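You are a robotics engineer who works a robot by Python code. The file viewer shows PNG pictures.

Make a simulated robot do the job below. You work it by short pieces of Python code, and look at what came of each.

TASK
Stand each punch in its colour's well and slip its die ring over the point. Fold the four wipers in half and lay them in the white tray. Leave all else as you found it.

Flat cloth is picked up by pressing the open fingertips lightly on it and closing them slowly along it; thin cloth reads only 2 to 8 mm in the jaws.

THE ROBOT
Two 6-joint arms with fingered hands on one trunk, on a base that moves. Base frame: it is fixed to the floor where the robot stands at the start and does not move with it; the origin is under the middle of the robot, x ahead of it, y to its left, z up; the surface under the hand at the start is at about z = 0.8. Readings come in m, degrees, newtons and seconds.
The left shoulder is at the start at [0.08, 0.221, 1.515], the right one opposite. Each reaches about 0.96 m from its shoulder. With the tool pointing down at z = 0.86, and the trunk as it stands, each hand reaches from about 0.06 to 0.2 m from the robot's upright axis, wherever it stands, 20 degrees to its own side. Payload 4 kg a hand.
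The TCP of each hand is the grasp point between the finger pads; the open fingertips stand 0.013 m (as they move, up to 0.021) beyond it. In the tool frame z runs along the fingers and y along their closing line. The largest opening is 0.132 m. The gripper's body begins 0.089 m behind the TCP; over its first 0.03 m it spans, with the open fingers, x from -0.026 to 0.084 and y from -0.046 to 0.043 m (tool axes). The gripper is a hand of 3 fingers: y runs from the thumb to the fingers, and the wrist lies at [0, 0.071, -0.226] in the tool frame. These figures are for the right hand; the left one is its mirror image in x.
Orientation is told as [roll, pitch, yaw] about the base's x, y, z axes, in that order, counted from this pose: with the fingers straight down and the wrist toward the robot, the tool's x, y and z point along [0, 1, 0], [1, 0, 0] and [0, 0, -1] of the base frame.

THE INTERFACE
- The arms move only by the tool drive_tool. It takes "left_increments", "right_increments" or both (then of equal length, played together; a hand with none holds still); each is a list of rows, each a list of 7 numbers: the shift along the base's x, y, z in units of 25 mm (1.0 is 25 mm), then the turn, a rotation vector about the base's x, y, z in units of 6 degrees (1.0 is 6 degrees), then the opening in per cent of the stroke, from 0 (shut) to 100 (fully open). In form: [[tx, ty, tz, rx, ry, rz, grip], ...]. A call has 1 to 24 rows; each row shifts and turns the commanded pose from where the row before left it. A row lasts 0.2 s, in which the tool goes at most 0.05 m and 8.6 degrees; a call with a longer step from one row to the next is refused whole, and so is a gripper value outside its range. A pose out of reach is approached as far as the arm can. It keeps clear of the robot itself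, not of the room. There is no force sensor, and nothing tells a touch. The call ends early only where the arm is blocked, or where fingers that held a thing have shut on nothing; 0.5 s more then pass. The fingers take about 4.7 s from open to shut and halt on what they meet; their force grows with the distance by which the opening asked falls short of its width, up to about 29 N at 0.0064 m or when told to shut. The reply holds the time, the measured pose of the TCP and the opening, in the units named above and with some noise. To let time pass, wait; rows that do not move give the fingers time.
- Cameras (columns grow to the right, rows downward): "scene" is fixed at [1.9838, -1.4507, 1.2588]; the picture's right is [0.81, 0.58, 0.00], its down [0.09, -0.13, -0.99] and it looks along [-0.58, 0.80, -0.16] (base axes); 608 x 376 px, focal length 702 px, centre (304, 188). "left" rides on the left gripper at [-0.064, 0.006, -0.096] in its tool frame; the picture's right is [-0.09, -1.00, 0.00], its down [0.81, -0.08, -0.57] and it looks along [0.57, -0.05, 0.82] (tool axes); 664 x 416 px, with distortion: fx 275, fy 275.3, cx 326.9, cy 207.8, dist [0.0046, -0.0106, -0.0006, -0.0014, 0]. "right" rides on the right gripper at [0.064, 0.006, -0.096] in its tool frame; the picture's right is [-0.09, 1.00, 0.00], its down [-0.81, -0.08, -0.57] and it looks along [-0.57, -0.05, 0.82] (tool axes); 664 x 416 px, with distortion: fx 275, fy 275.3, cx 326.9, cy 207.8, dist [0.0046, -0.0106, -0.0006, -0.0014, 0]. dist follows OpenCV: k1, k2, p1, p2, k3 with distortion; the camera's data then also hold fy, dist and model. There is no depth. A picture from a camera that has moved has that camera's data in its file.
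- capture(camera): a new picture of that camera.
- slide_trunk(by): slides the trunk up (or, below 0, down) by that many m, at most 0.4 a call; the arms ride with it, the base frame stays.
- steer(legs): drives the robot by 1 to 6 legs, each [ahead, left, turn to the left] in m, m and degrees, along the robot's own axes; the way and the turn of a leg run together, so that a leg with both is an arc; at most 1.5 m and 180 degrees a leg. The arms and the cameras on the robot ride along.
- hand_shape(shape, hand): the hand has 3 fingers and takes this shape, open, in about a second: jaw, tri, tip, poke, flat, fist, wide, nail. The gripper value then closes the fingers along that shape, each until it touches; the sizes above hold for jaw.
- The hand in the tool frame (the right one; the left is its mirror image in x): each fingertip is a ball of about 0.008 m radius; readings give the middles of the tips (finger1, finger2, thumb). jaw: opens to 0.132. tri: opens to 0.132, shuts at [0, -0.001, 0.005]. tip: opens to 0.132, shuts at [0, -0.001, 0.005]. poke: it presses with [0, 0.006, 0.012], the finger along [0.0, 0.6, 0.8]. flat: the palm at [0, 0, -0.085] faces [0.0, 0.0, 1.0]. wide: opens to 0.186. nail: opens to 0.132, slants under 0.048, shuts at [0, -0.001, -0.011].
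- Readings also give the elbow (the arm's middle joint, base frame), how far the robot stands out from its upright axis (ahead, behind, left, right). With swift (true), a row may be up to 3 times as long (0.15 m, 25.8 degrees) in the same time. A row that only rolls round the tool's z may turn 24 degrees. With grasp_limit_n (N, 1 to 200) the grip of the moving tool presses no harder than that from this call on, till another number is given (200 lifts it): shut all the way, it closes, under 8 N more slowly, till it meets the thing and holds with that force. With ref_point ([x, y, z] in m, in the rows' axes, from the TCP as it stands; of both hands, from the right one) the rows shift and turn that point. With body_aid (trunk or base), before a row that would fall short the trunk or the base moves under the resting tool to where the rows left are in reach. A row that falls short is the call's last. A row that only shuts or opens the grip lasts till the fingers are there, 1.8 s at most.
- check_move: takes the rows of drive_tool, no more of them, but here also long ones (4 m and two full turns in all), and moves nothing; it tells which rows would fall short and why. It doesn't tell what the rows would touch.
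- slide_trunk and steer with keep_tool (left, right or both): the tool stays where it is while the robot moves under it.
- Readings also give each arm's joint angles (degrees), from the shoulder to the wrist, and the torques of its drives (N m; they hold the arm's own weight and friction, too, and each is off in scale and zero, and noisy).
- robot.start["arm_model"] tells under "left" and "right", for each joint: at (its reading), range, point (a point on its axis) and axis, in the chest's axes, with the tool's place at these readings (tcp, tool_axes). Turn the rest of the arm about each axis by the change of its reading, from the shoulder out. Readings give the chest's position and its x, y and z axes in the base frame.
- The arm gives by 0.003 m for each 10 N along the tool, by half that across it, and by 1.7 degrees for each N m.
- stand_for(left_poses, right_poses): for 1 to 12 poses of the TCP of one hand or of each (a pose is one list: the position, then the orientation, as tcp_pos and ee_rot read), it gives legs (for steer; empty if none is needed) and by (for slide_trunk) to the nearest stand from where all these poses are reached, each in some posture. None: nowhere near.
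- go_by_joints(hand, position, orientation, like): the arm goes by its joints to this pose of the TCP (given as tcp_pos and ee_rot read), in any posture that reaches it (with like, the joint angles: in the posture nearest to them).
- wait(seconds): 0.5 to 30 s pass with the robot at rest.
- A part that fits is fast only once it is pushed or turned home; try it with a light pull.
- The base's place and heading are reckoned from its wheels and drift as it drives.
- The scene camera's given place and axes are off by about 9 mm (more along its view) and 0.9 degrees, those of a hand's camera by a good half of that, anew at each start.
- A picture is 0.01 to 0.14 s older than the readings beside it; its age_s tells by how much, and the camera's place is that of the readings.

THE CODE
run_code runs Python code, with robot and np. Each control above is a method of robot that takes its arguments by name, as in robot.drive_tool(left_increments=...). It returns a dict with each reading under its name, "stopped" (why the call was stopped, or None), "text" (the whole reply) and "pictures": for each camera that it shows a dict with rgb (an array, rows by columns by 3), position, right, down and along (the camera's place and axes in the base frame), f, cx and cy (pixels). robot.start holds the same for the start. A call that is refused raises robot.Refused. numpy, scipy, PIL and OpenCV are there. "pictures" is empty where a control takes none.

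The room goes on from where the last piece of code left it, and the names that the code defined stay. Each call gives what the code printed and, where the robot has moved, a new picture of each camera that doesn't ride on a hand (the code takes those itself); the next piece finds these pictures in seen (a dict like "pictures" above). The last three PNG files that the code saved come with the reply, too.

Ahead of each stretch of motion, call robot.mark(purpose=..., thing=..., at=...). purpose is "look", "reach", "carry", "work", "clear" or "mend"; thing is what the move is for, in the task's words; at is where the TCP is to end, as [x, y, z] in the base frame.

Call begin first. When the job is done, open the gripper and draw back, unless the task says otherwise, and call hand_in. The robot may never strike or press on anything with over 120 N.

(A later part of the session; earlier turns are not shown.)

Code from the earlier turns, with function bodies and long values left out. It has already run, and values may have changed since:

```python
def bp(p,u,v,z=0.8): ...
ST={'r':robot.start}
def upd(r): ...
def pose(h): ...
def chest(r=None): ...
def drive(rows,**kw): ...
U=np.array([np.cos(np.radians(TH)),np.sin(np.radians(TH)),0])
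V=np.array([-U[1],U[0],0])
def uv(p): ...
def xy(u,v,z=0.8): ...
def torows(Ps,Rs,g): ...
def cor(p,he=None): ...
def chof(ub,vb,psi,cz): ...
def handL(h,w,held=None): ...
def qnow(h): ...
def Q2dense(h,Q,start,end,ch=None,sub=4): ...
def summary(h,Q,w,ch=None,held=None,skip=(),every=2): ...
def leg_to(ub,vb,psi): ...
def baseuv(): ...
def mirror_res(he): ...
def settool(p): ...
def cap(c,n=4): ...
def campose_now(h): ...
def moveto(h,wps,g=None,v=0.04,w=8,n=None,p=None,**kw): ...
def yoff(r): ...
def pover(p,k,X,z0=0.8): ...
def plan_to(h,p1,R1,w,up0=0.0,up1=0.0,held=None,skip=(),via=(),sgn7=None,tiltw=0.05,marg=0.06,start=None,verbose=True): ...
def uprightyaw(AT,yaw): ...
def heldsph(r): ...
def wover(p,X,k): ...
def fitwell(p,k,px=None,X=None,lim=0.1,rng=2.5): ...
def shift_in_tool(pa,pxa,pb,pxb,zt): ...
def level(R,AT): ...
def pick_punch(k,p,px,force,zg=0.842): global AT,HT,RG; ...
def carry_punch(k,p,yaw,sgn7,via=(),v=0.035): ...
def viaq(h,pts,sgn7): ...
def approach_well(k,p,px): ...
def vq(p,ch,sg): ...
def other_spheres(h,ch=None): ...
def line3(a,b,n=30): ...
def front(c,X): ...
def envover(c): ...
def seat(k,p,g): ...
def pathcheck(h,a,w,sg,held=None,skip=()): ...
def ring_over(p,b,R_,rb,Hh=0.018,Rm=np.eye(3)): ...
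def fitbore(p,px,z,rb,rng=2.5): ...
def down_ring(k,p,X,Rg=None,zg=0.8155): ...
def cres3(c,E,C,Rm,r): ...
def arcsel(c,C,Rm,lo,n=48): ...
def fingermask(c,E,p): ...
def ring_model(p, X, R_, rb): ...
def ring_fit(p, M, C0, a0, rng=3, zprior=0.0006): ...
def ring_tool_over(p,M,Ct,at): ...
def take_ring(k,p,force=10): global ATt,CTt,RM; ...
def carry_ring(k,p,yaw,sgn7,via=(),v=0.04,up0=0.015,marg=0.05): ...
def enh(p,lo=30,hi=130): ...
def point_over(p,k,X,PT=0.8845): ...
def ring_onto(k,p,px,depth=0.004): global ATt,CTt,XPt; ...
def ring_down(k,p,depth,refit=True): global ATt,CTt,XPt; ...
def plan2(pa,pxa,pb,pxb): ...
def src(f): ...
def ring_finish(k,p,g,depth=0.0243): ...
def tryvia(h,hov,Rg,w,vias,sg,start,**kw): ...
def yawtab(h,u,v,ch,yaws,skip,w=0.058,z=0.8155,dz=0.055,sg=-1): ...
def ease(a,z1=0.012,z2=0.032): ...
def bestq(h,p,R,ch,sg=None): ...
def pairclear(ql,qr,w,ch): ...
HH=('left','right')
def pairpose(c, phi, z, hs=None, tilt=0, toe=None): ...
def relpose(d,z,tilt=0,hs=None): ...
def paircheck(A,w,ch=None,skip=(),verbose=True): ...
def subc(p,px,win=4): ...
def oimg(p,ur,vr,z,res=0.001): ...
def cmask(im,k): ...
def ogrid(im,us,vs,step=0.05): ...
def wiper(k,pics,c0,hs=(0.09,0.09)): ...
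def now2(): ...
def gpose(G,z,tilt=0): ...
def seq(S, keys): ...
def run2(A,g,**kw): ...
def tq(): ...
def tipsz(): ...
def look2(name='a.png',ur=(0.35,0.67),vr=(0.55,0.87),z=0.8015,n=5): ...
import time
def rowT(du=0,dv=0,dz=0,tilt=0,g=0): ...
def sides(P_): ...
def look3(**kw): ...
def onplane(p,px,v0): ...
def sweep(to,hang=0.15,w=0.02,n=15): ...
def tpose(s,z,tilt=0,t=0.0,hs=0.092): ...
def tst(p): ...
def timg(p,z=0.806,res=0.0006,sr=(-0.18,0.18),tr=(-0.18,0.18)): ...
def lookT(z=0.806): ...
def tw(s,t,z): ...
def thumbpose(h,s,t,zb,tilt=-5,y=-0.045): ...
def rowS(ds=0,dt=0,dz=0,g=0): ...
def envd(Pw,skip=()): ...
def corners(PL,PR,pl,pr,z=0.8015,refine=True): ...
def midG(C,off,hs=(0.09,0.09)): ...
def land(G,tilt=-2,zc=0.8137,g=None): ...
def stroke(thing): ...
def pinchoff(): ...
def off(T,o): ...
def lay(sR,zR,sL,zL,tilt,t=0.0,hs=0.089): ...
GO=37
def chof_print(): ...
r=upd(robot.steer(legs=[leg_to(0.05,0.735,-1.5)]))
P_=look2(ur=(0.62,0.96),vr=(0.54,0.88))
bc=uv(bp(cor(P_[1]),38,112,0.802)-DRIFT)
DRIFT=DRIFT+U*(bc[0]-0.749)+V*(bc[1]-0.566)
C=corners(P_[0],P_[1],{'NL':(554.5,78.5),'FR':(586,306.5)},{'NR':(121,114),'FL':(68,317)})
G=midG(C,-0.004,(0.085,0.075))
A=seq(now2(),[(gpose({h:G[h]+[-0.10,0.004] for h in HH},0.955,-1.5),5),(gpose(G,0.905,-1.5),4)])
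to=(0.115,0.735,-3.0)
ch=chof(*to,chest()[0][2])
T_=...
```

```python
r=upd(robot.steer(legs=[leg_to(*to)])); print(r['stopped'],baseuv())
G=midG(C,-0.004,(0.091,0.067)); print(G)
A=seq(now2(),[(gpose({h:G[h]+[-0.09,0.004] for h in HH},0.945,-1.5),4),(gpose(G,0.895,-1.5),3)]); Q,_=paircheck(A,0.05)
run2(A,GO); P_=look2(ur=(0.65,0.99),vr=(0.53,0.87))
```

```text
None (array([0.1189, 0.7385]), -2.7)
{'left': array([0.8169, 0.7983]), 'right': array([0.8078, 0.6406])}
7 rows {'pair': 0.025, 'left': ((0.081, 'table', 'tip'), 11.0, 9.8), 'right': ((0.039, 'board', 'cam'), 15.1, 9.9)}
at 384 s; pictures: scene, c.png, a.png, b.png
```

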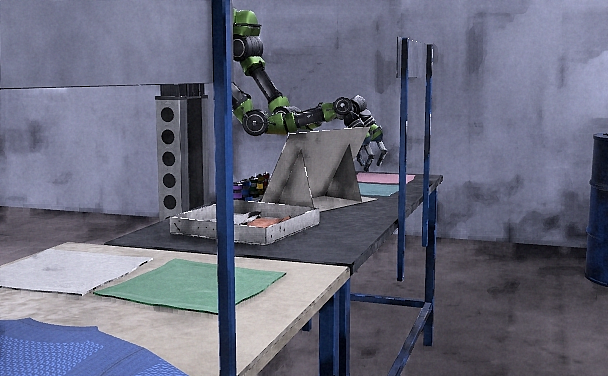

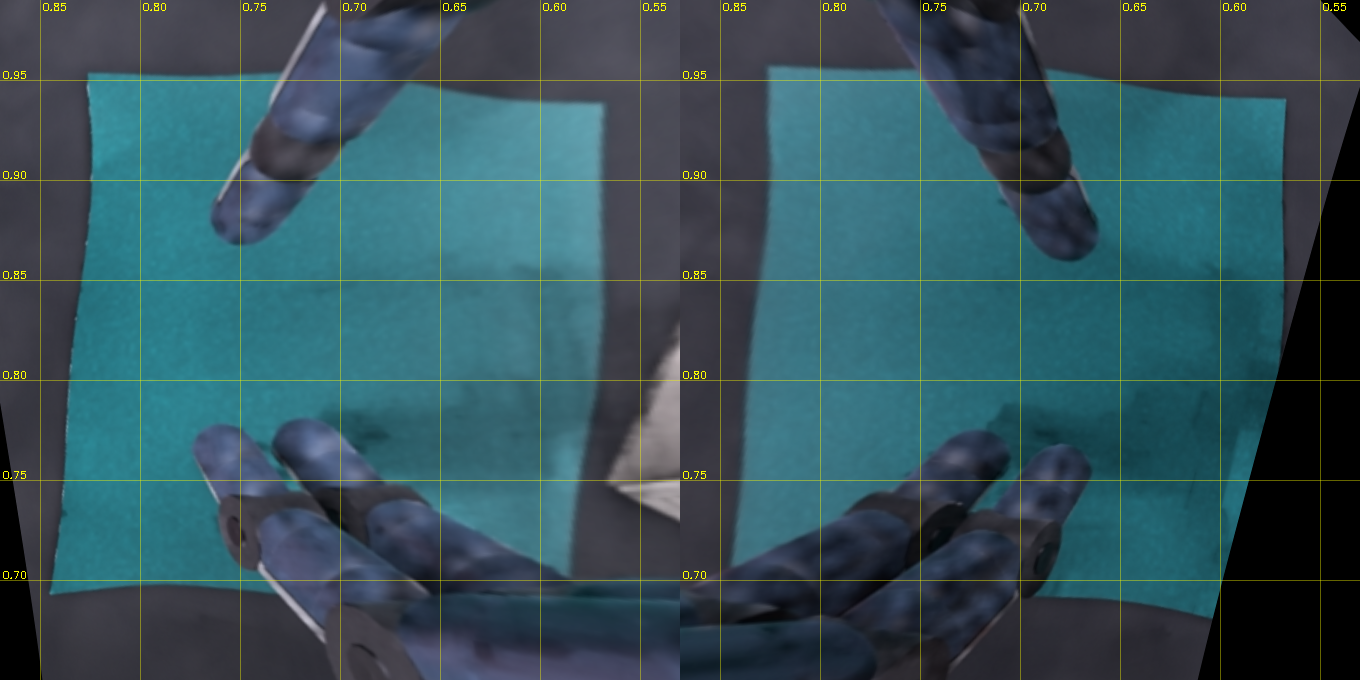

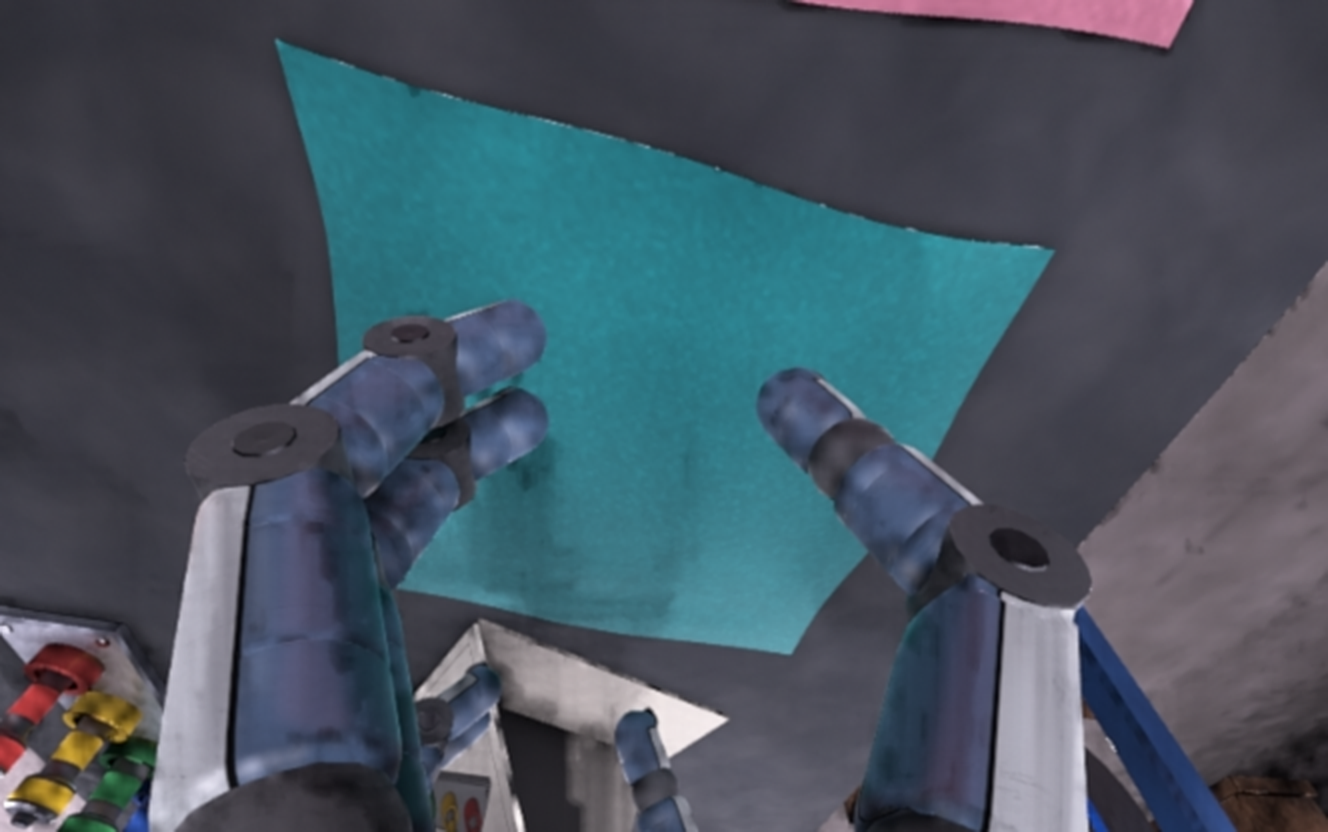

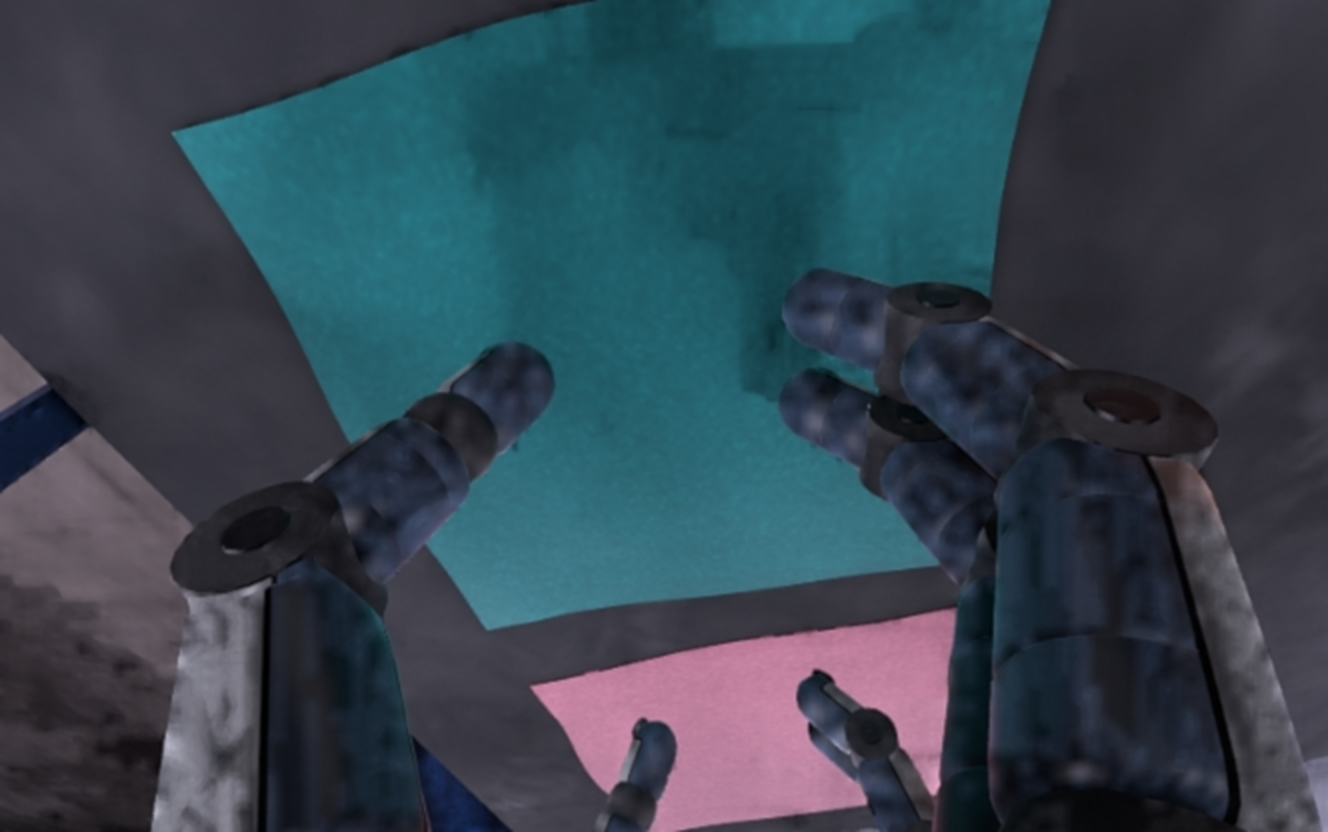

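```python
print('pink FR',uv(bp(cor(P_[0]),584,23.5,0.8015)-DRIFT),uv(bp(cor(P_[0]),396,1,0.8015)-DRIFT))
G={'left':np.array([0.8205,0.7965]),'right':np.array([0.809,0.6406])}
def one(h,keys):
    S=now2(); o=[x for x in HH if x!=h][0]
    return seq(S,[({h:T[h],o:S[o]},n) for T,n in keys])
A=one('left',[(gpose(G,0.85,-1.5),2),(gpose(G,0.829,-1.5),1),(gpose(G,0.820,-1.5),1),(gpose(G,0.8165,-1.5),1),(gpose(G,0.8137,-1.5),1)])
Q,pcs=paircheck(A,0.05,skip=['table']); print(pcs)
```

```text
pink FR [0.9533 0.8871 0.8015] [0.8422 0.8783 0.8015]
6 rows {'pair': 0.024, 'left': ((0.198, 'posts', 'knuck'), 12.9, 3.7), 'right': ((0.04, 'board', 'cam'), 17.4, 0.0)}
[0.024, 0.026, 0.031, 0.039, 0.043, 0.045, 0.046]
at 384 s; pictures: none, as the robot has not moved
```

```python
robot.mark(purpose='reach',thing='teal wiper',at=A['left'][0][-1].tolist())
drive({'left':torows(*A['left'],GO)}); tipsz()
def stroke1(hs_,thing,extra=0.0):
    robot.mark(purpose='work',thing=thing,at=pose(hs_[-1])[0].tolist())
    rows=[rowT(dz=-0.0004-extra,g=0)]+[rowT(dz=-0.00025,g=0)]*4+[rowT(g=0)]*2
    drive({h:list(rows) for h in hs_},grasp_limit_n=20); time.sleep(0.5); tipsz()
P_=look3(ur=(0.65,0.99),vr=(0.53,0.87))
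```

```text
left tcp z 0.8154 w 0.0488 tips [[-0.012, 0.0317, 0.0052], [0.0122, 0.0315, 0.0059], [0.0003, -0.0341, 0.0046]] z [0.8109 0.81   0.8101] tq [-0.06, 19.07, -0.64, 8.03, -0.33, 0.32, 0.09]
right tcp z 0.8947 w 0.0481 tips [[0.0121, 0.0326, 0.005], [-0.0119, 0.0316, 0.0051], [-0.0003, -0.0325, 0.0045]] z [0.8906 0.8903 0.8894] tq [-1.03, 20.99, -0.56, 7.55, -0.35, 0.42, 0.16]
left [0.8217 0.7968 0.8152] [-0.0205 -0.0012 -0.9998]
right [0.8073 0.6404 0.895 ] [-0.0248 -0.0093 -0.9997]
at 386 s; pictures: scene, a.png, b.png, d.png
```

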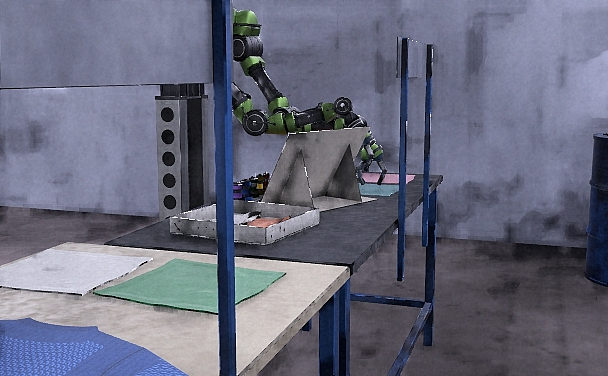

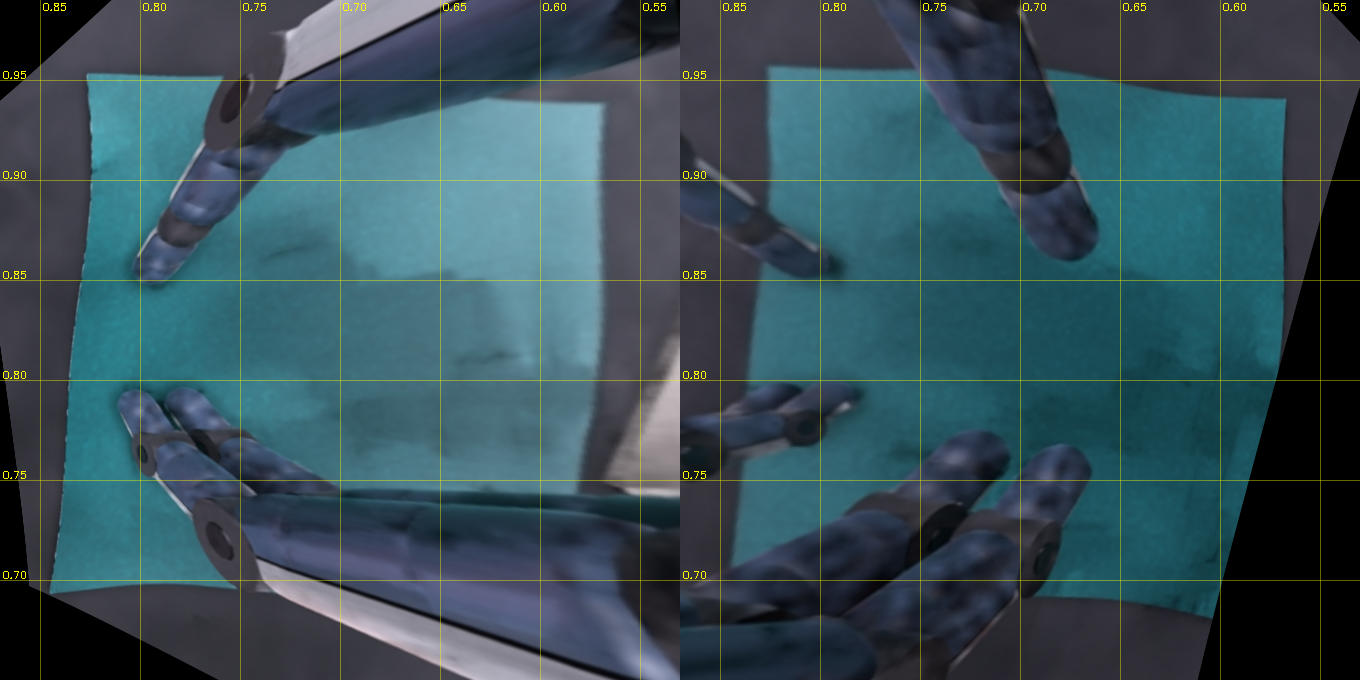

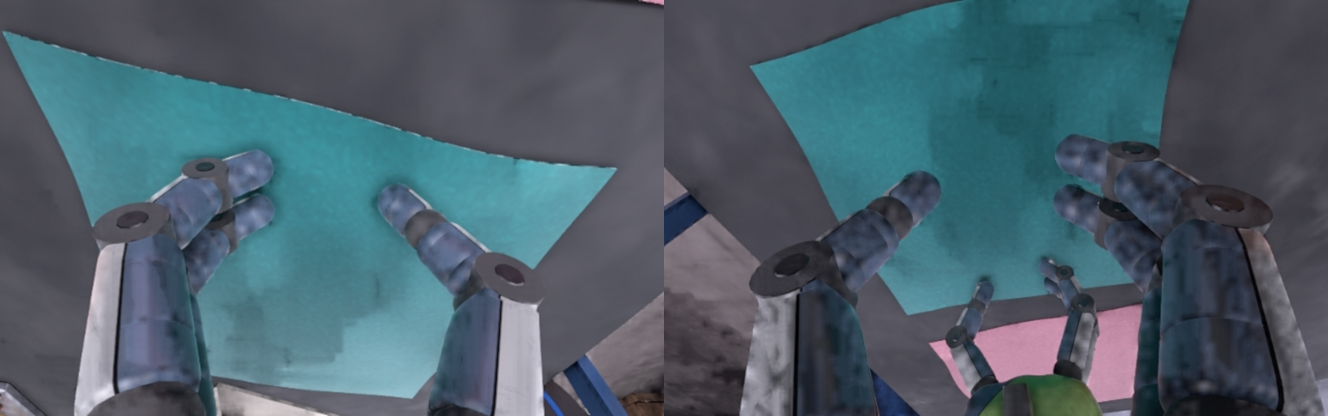

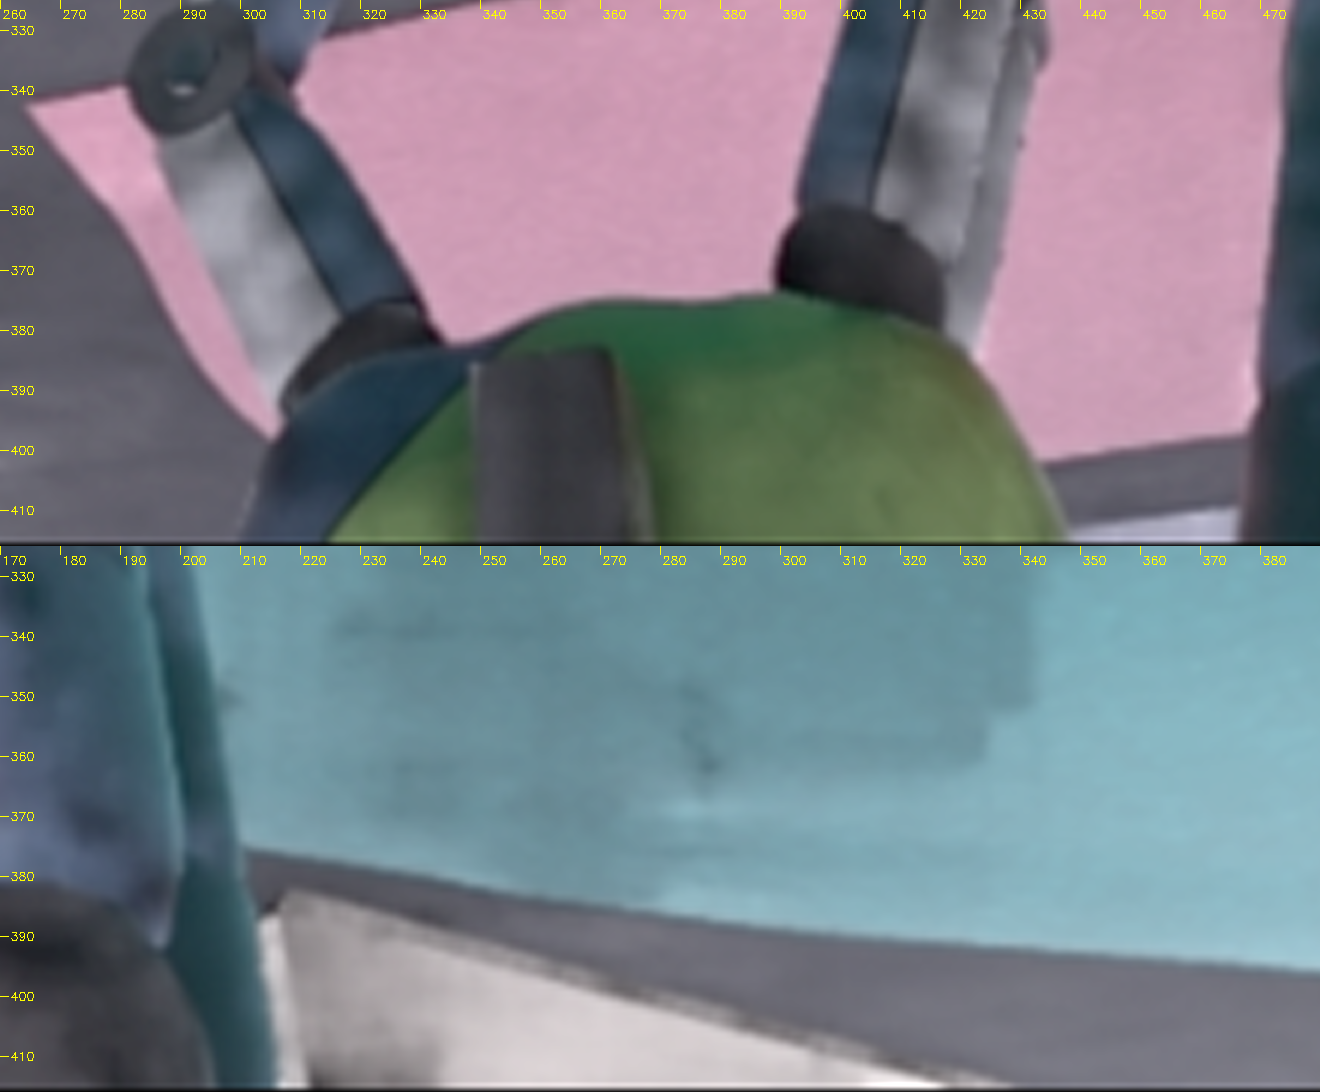

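```python
stroke1(['left'],'teal wiper'); P_=look2(ur=(0.65,0.99),vr=(0.53,0.87))
```

```text
STOPPED time: 388.6
left_tcp_pos: [0.545, 0.9931, 0.8135]
left_ee_rot: [-0.1, -1.5, -160.5]
left_gripper_width: 0.0057
left_shape: jaw
left_fingertips: [[-0.0118, -0.002, 0.0025], [0.0118, -0.0046, 0.003], [-0.0003, -0.0161, 0.0013]]
left_joint angles: [-13.6, 31.0, 0.0, 62.0, -14.1, -56.7, -157.3]
left_joint torques: [-0.38, 20.4, -0.34, 8.98, -0.27, 0.47, 0.13]
left_elbow: [0.137, 0.967, 1.063]
right_tcp_pos: [0.5749, 0.8393, 0.8948]
right_ee_rot: [0.4, -1.4, -173.4]
right_gripper_width: 0.0481
right_shape: jaw
right_fingertips: [[0.0121, 0.0326, 0.005], [-0.0119, 0.0316, 0.0051], [-0.0003, -0.0325,
left tcp z 0.8135 w 0.0057 tips [[-0.0118, -0.002, 0.0025], [0.0118, -0.0046, 0.003], [-0.0003, -0.0161, 0.0013]] z [0.811  0.8104 0.8118] tq [-0.38, 20.4, -0.34, 8.98, -0.27, 0.47, 0.13]
right tcp z 0.8948 w 0.0481 tips [[0.0121, 0.0326, 0.005], [-0.0119, 0.0316, 0.0051], [-0.0003, -0.0325, 0.0045]] z [0.8907 0.8904 0.8895] tq [-0.85, 20.32, -0.25, 7.85, -0.33, 0.45, 0.27]
at 389 s; pictures: scene, c.png, a.png, b.png
```

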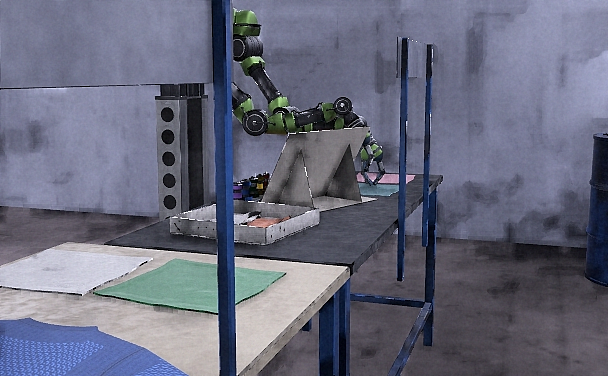

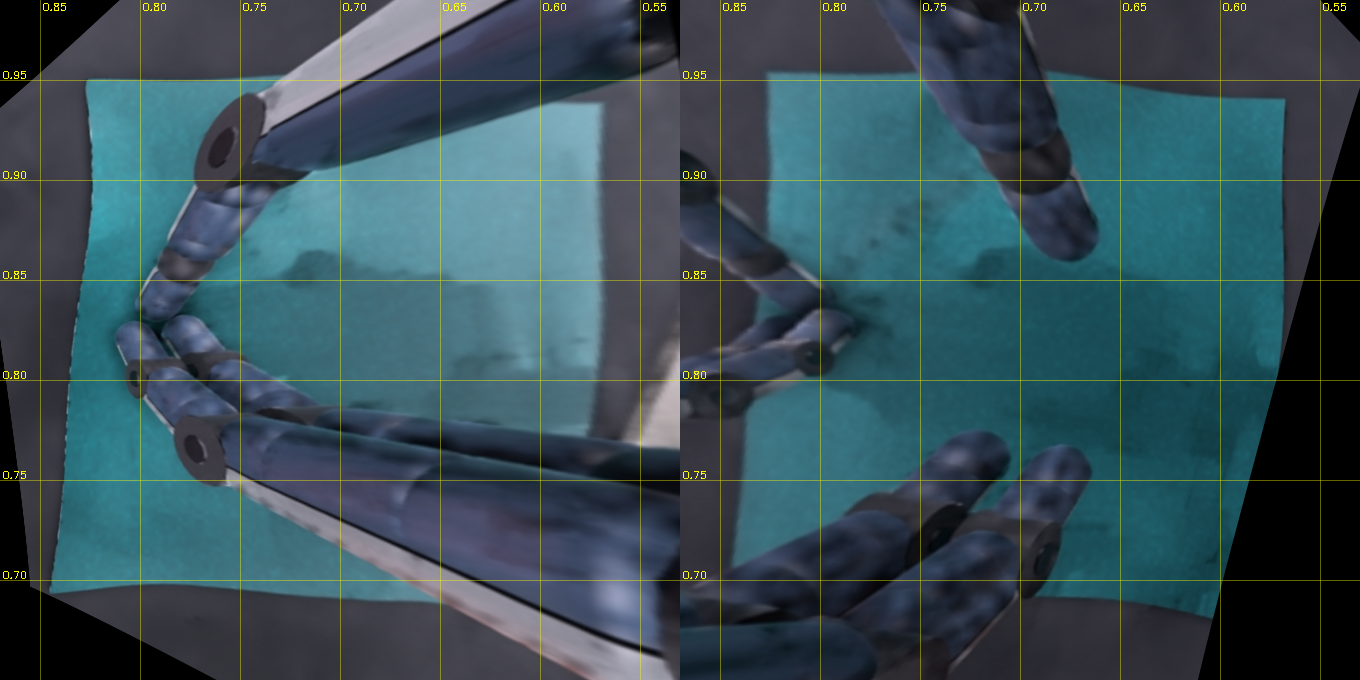

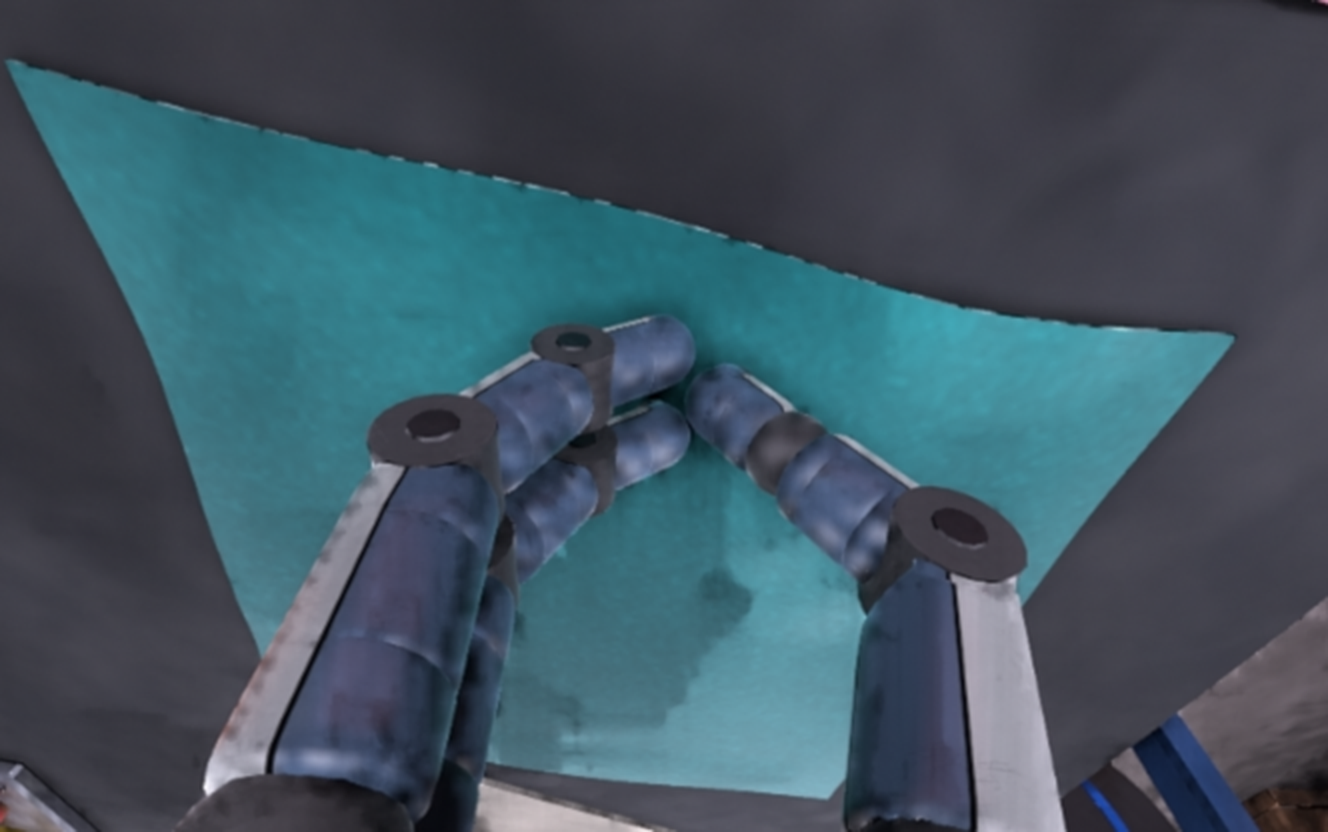

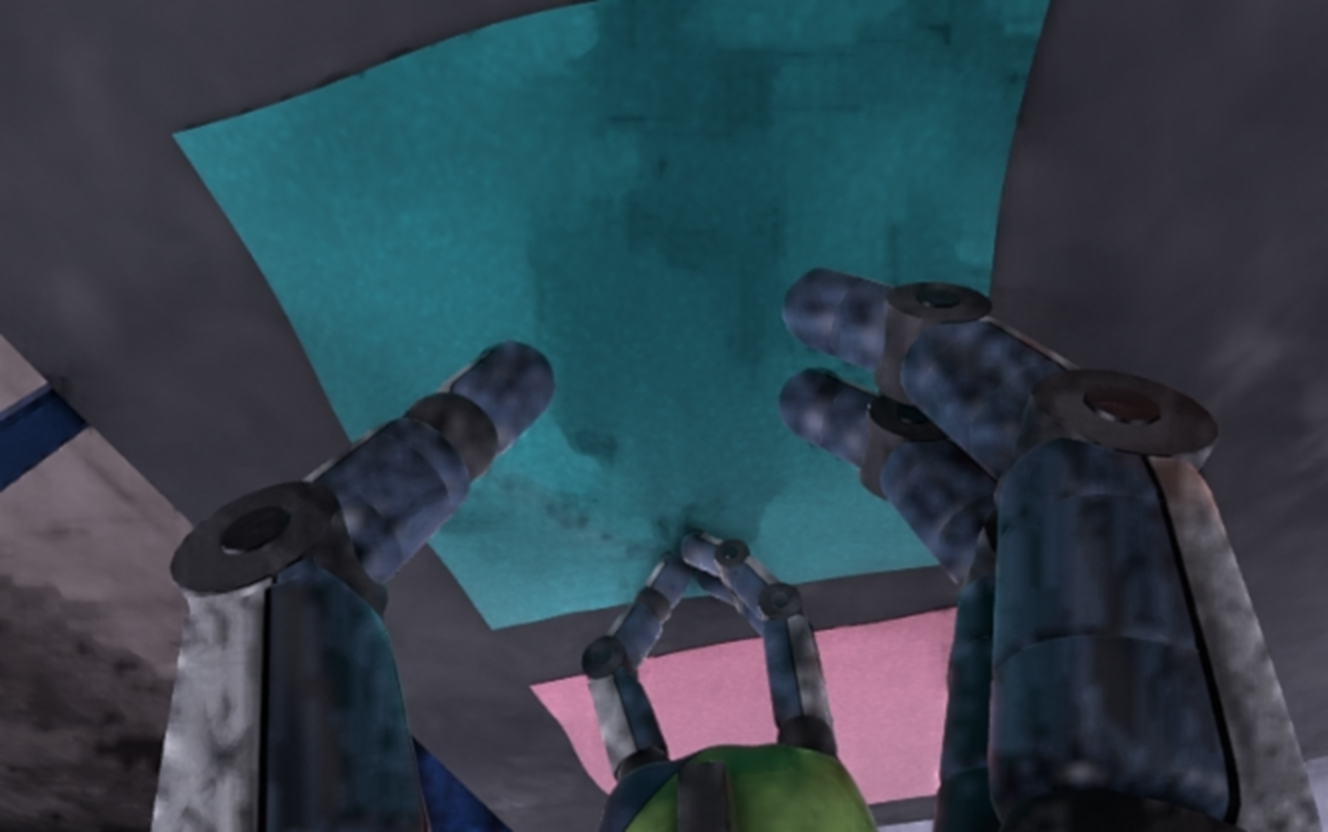

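```python
robot.mark(purpose='mend',thing='teal wiper',at=(xy(0.823,0.7965,0.813)+DRIFT).tolist())
S=now2(); print(uv(S['left'][0]-DRIFT))
rows=[rowT(dz=0.007,g=0),rowT(du=0.001,dz=0.005,tilt=0.7,g=68),rowT(g=68),rowT(g=68)]
drive({'left':rows}); tipsz(); S=now2(); print(uv(S['left'][0]-DRIFT),S['left'][1][:,2])
```

```text
[0.8209 0.7963 0.8141]
left tcp z 0.8256 w 0.0897 tips [[-0.0122, 0.0516, 0.0049], [0.0118, 0.0525, 0.0046], [-0.0002, -0.0543, 0.0044]] z [0.8218 0.8219 0.8202] tq [-0.2, 20.65, -0.55, 8.92, -0.25, 0.45, 0.04]
right tcp z 0.8947 w 0.0481 tips [[0.0121, 0.0326, 0.005], [-0.0119, 0.0316, 0.0051], [-0.0003, -0.0325, 0.0045]] z [0.8906 0.8903 0.8894] tq [-0.65, 20.58, -0.44, 8.23, -0.29, 0.37, 0.27]
[0.8223 0.7965 0.8252] [-0.0196 -0.0007 -0.9998]
at 390 s; pictures: scene
```

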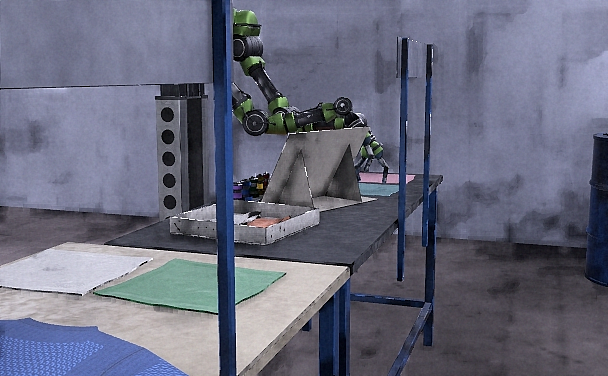

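```python
rows=[rowT(du=0.0005,dz=-0.007,tilt=0.6,g=68),rowT(dz=-0.004,g=68),rowT(dz=-0.0016,g=68)]
drive({'left':rows}); tipsz(); S=now2(); print(uv(S['left'][0]-DRIFT),S['left'][1][:,2])
```

```text
left tcp z 0.8145 w 0.0899 tips [[-0.0118, 0.0528, 0.0052], [0.0112, 0.0532, 0.0049], [-0.0002, -0.0543, 0.0044]] z [0.8096 0.8098 0.8098] tq [-0.69, 19.63, -0.63, 8.04, -0.06, 0.51, 0.24]
right tcp z 0.8949 w 0.0481 tips [[0.0121, 0.0326, 0.005], [-0.0119, 0.0316, 0.0051], [-0.0003, -0.0325, 0.0045]] z [0.8908 0.8905 0.8896] tq [-0.56, 21.05, -0.47, 7.42, -0.32, 0.48, 0.24]
[0.8224 0.7968 0.8142] [-0.0065  0.0024 -1.    ]
at 391 s; pictures: scene
```

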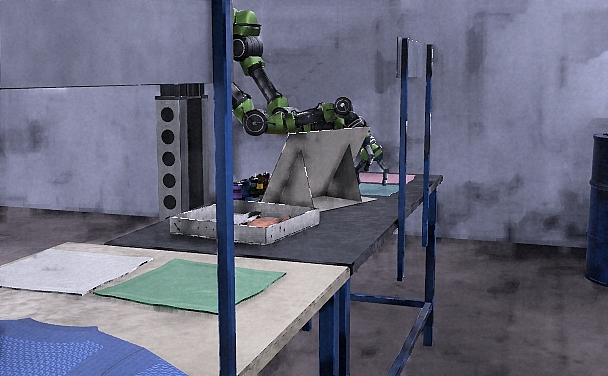

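```python
rows=[rowT(dz=-0.0002,g=0)]+[rowT(dz=-0.0001,g=0)]*4+[rowT(g=0)]*2
r=drive({'left':list(rows)},grasp_limit_n=20); time.sleep(0.5); tipsz(); P_=look2(ur=(0.65,0.99),vr=(0.53,0.87))
```

```text
left tcp z 0.8151 w 0.0067 tips [[-0.0122, 0.0192, 0.0037], [0.0122, 0.0137, 0.0039], [0.0, 0.0003, 0.0017]] z [0.8115 0.8112 0.8134] tq [-0.59, 18.03, -0.25, 6.96, -0.09, 0.13, 0.08]
right tcp z 0.8948 w 0.0481 tips [[0.0121, 0.0326, 0.005], [-0.0119, 0.0316, 0.0051], [-0.0003, -0.0325, 0.0045]] z [0.8907 0.8904 0.8895] tq [-0.99, 20.99, -0.17, 8.07, -0.3, 0.39, 0.23]
at 397 s; pictures: scene, c.png, a.png, b.png
```

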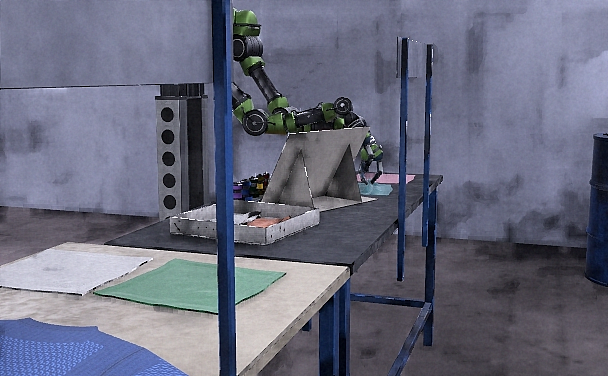

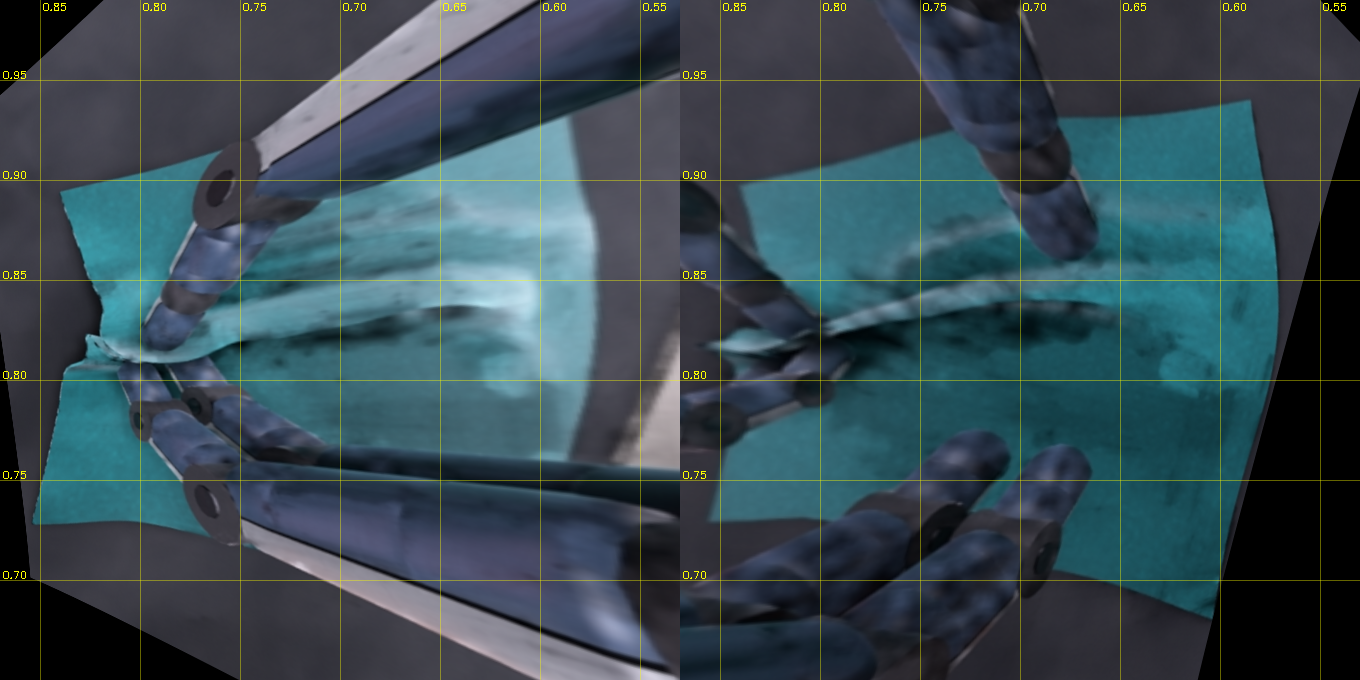

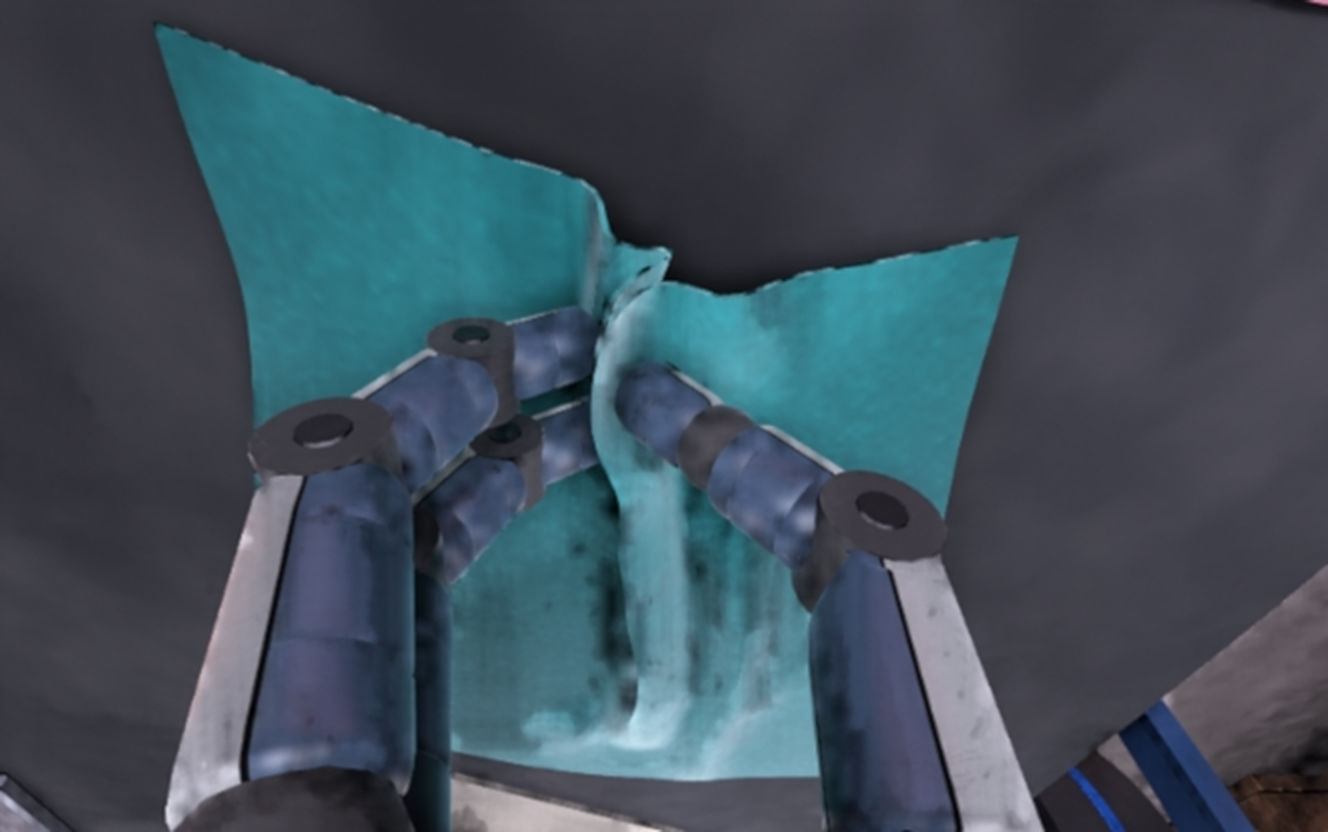

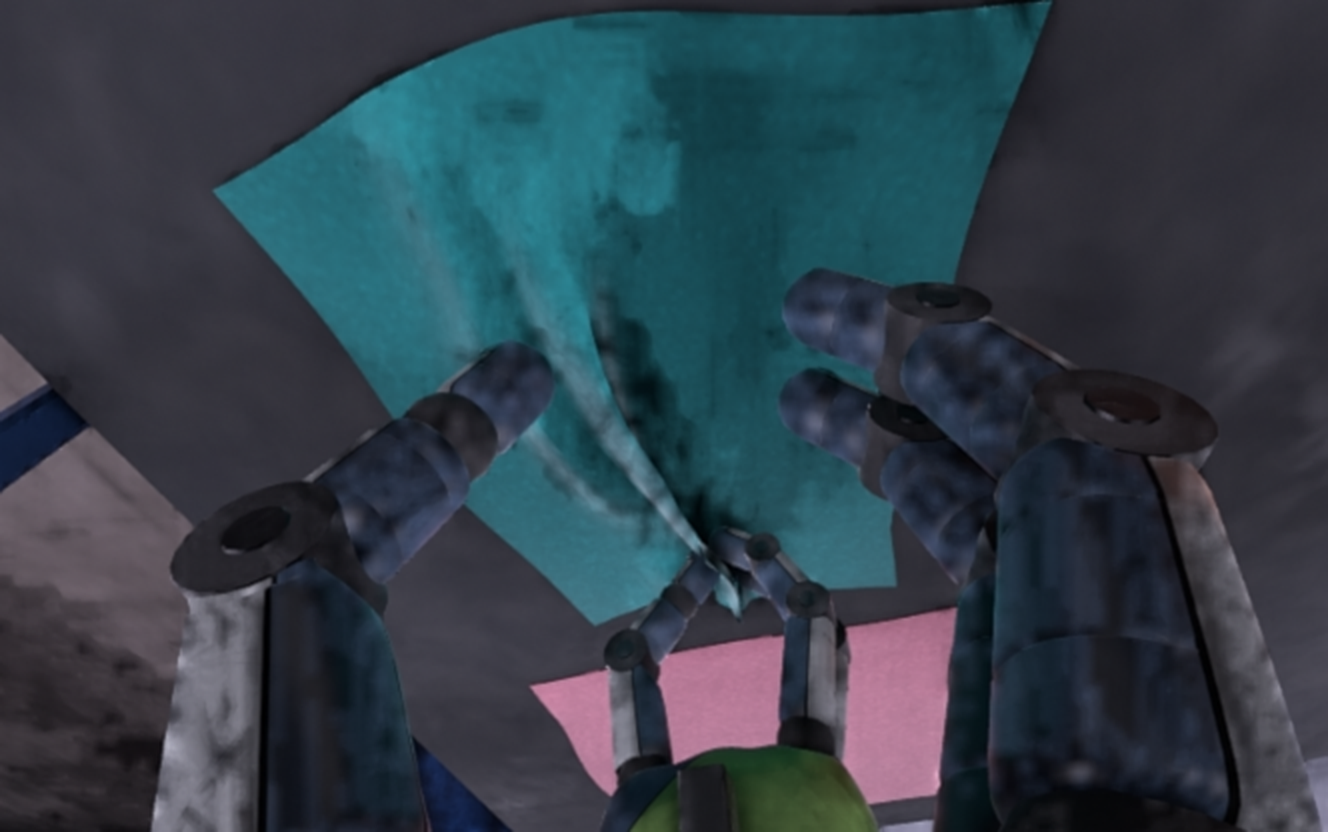

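```python
S=now2(); robot.mark(purpose='work',thing='teal wiper',at=(S['left'][0]+V*0.028+[0,0,0.006]).tolist())
TL=(S['left'][0]+V*0.028+[0,0,0.007],S['left'][1]); TL0=(S['left'][0]+V*0.003+[0,0,0.007],S['left'][1])
G2={'left':np.array([0.822,0.825]),'right':np.array([0.813,0.648])}
TR=gpose(G2,0.86,-0.5)['right']; TR0=(S['right'][0]*0.8+TR[0]*0.2,S['right'][1])
A=seq(S,[({'left':TL0,'right':TR0},1),({'left':TL,'right':TR},5)]); paircheck(A,0.09,skip=['table'])
drive({'left':torows(*A['left'],0),'right':torows(*A['right'],68)}); tipsz(); P_=look2(ur=(0.65,0.99),vr=(0.56,0.90))
```

```text
6 rows {'pair': 0.04, 'left': ((0.193, 'posts', 'knuck'), 11.5, 1.6), 'right': ((0.032, 'board', 'cam'), 17.4, 1.3)}
left tcp z 0.8195 w 0.006 tips [[-0.0115, 0.0183, 0.0037], [0.0122, 0.0137, 0.0039], [0.0, 0.0003, 0.0017]] z [0.8159 0.8156 0.8178] tq [0.02, 20.39, -0.51, 8.66, -0.28, 0.46, 0.13]
right tcp z 0.8599 w 0.0899 tips [[0.0115, 0.0523, 0.0043], [-0.012, 0.0516, 0.0056], [0.0001, -0.0535, 0.0044]] z [0.856  0.8545 0.8552] tq [-0.83, 20.7, -0.87, 8.27, -0.25, 0.34, 0.22]
at 399 s; pictures: scene, c.png, a.png, b.png
```

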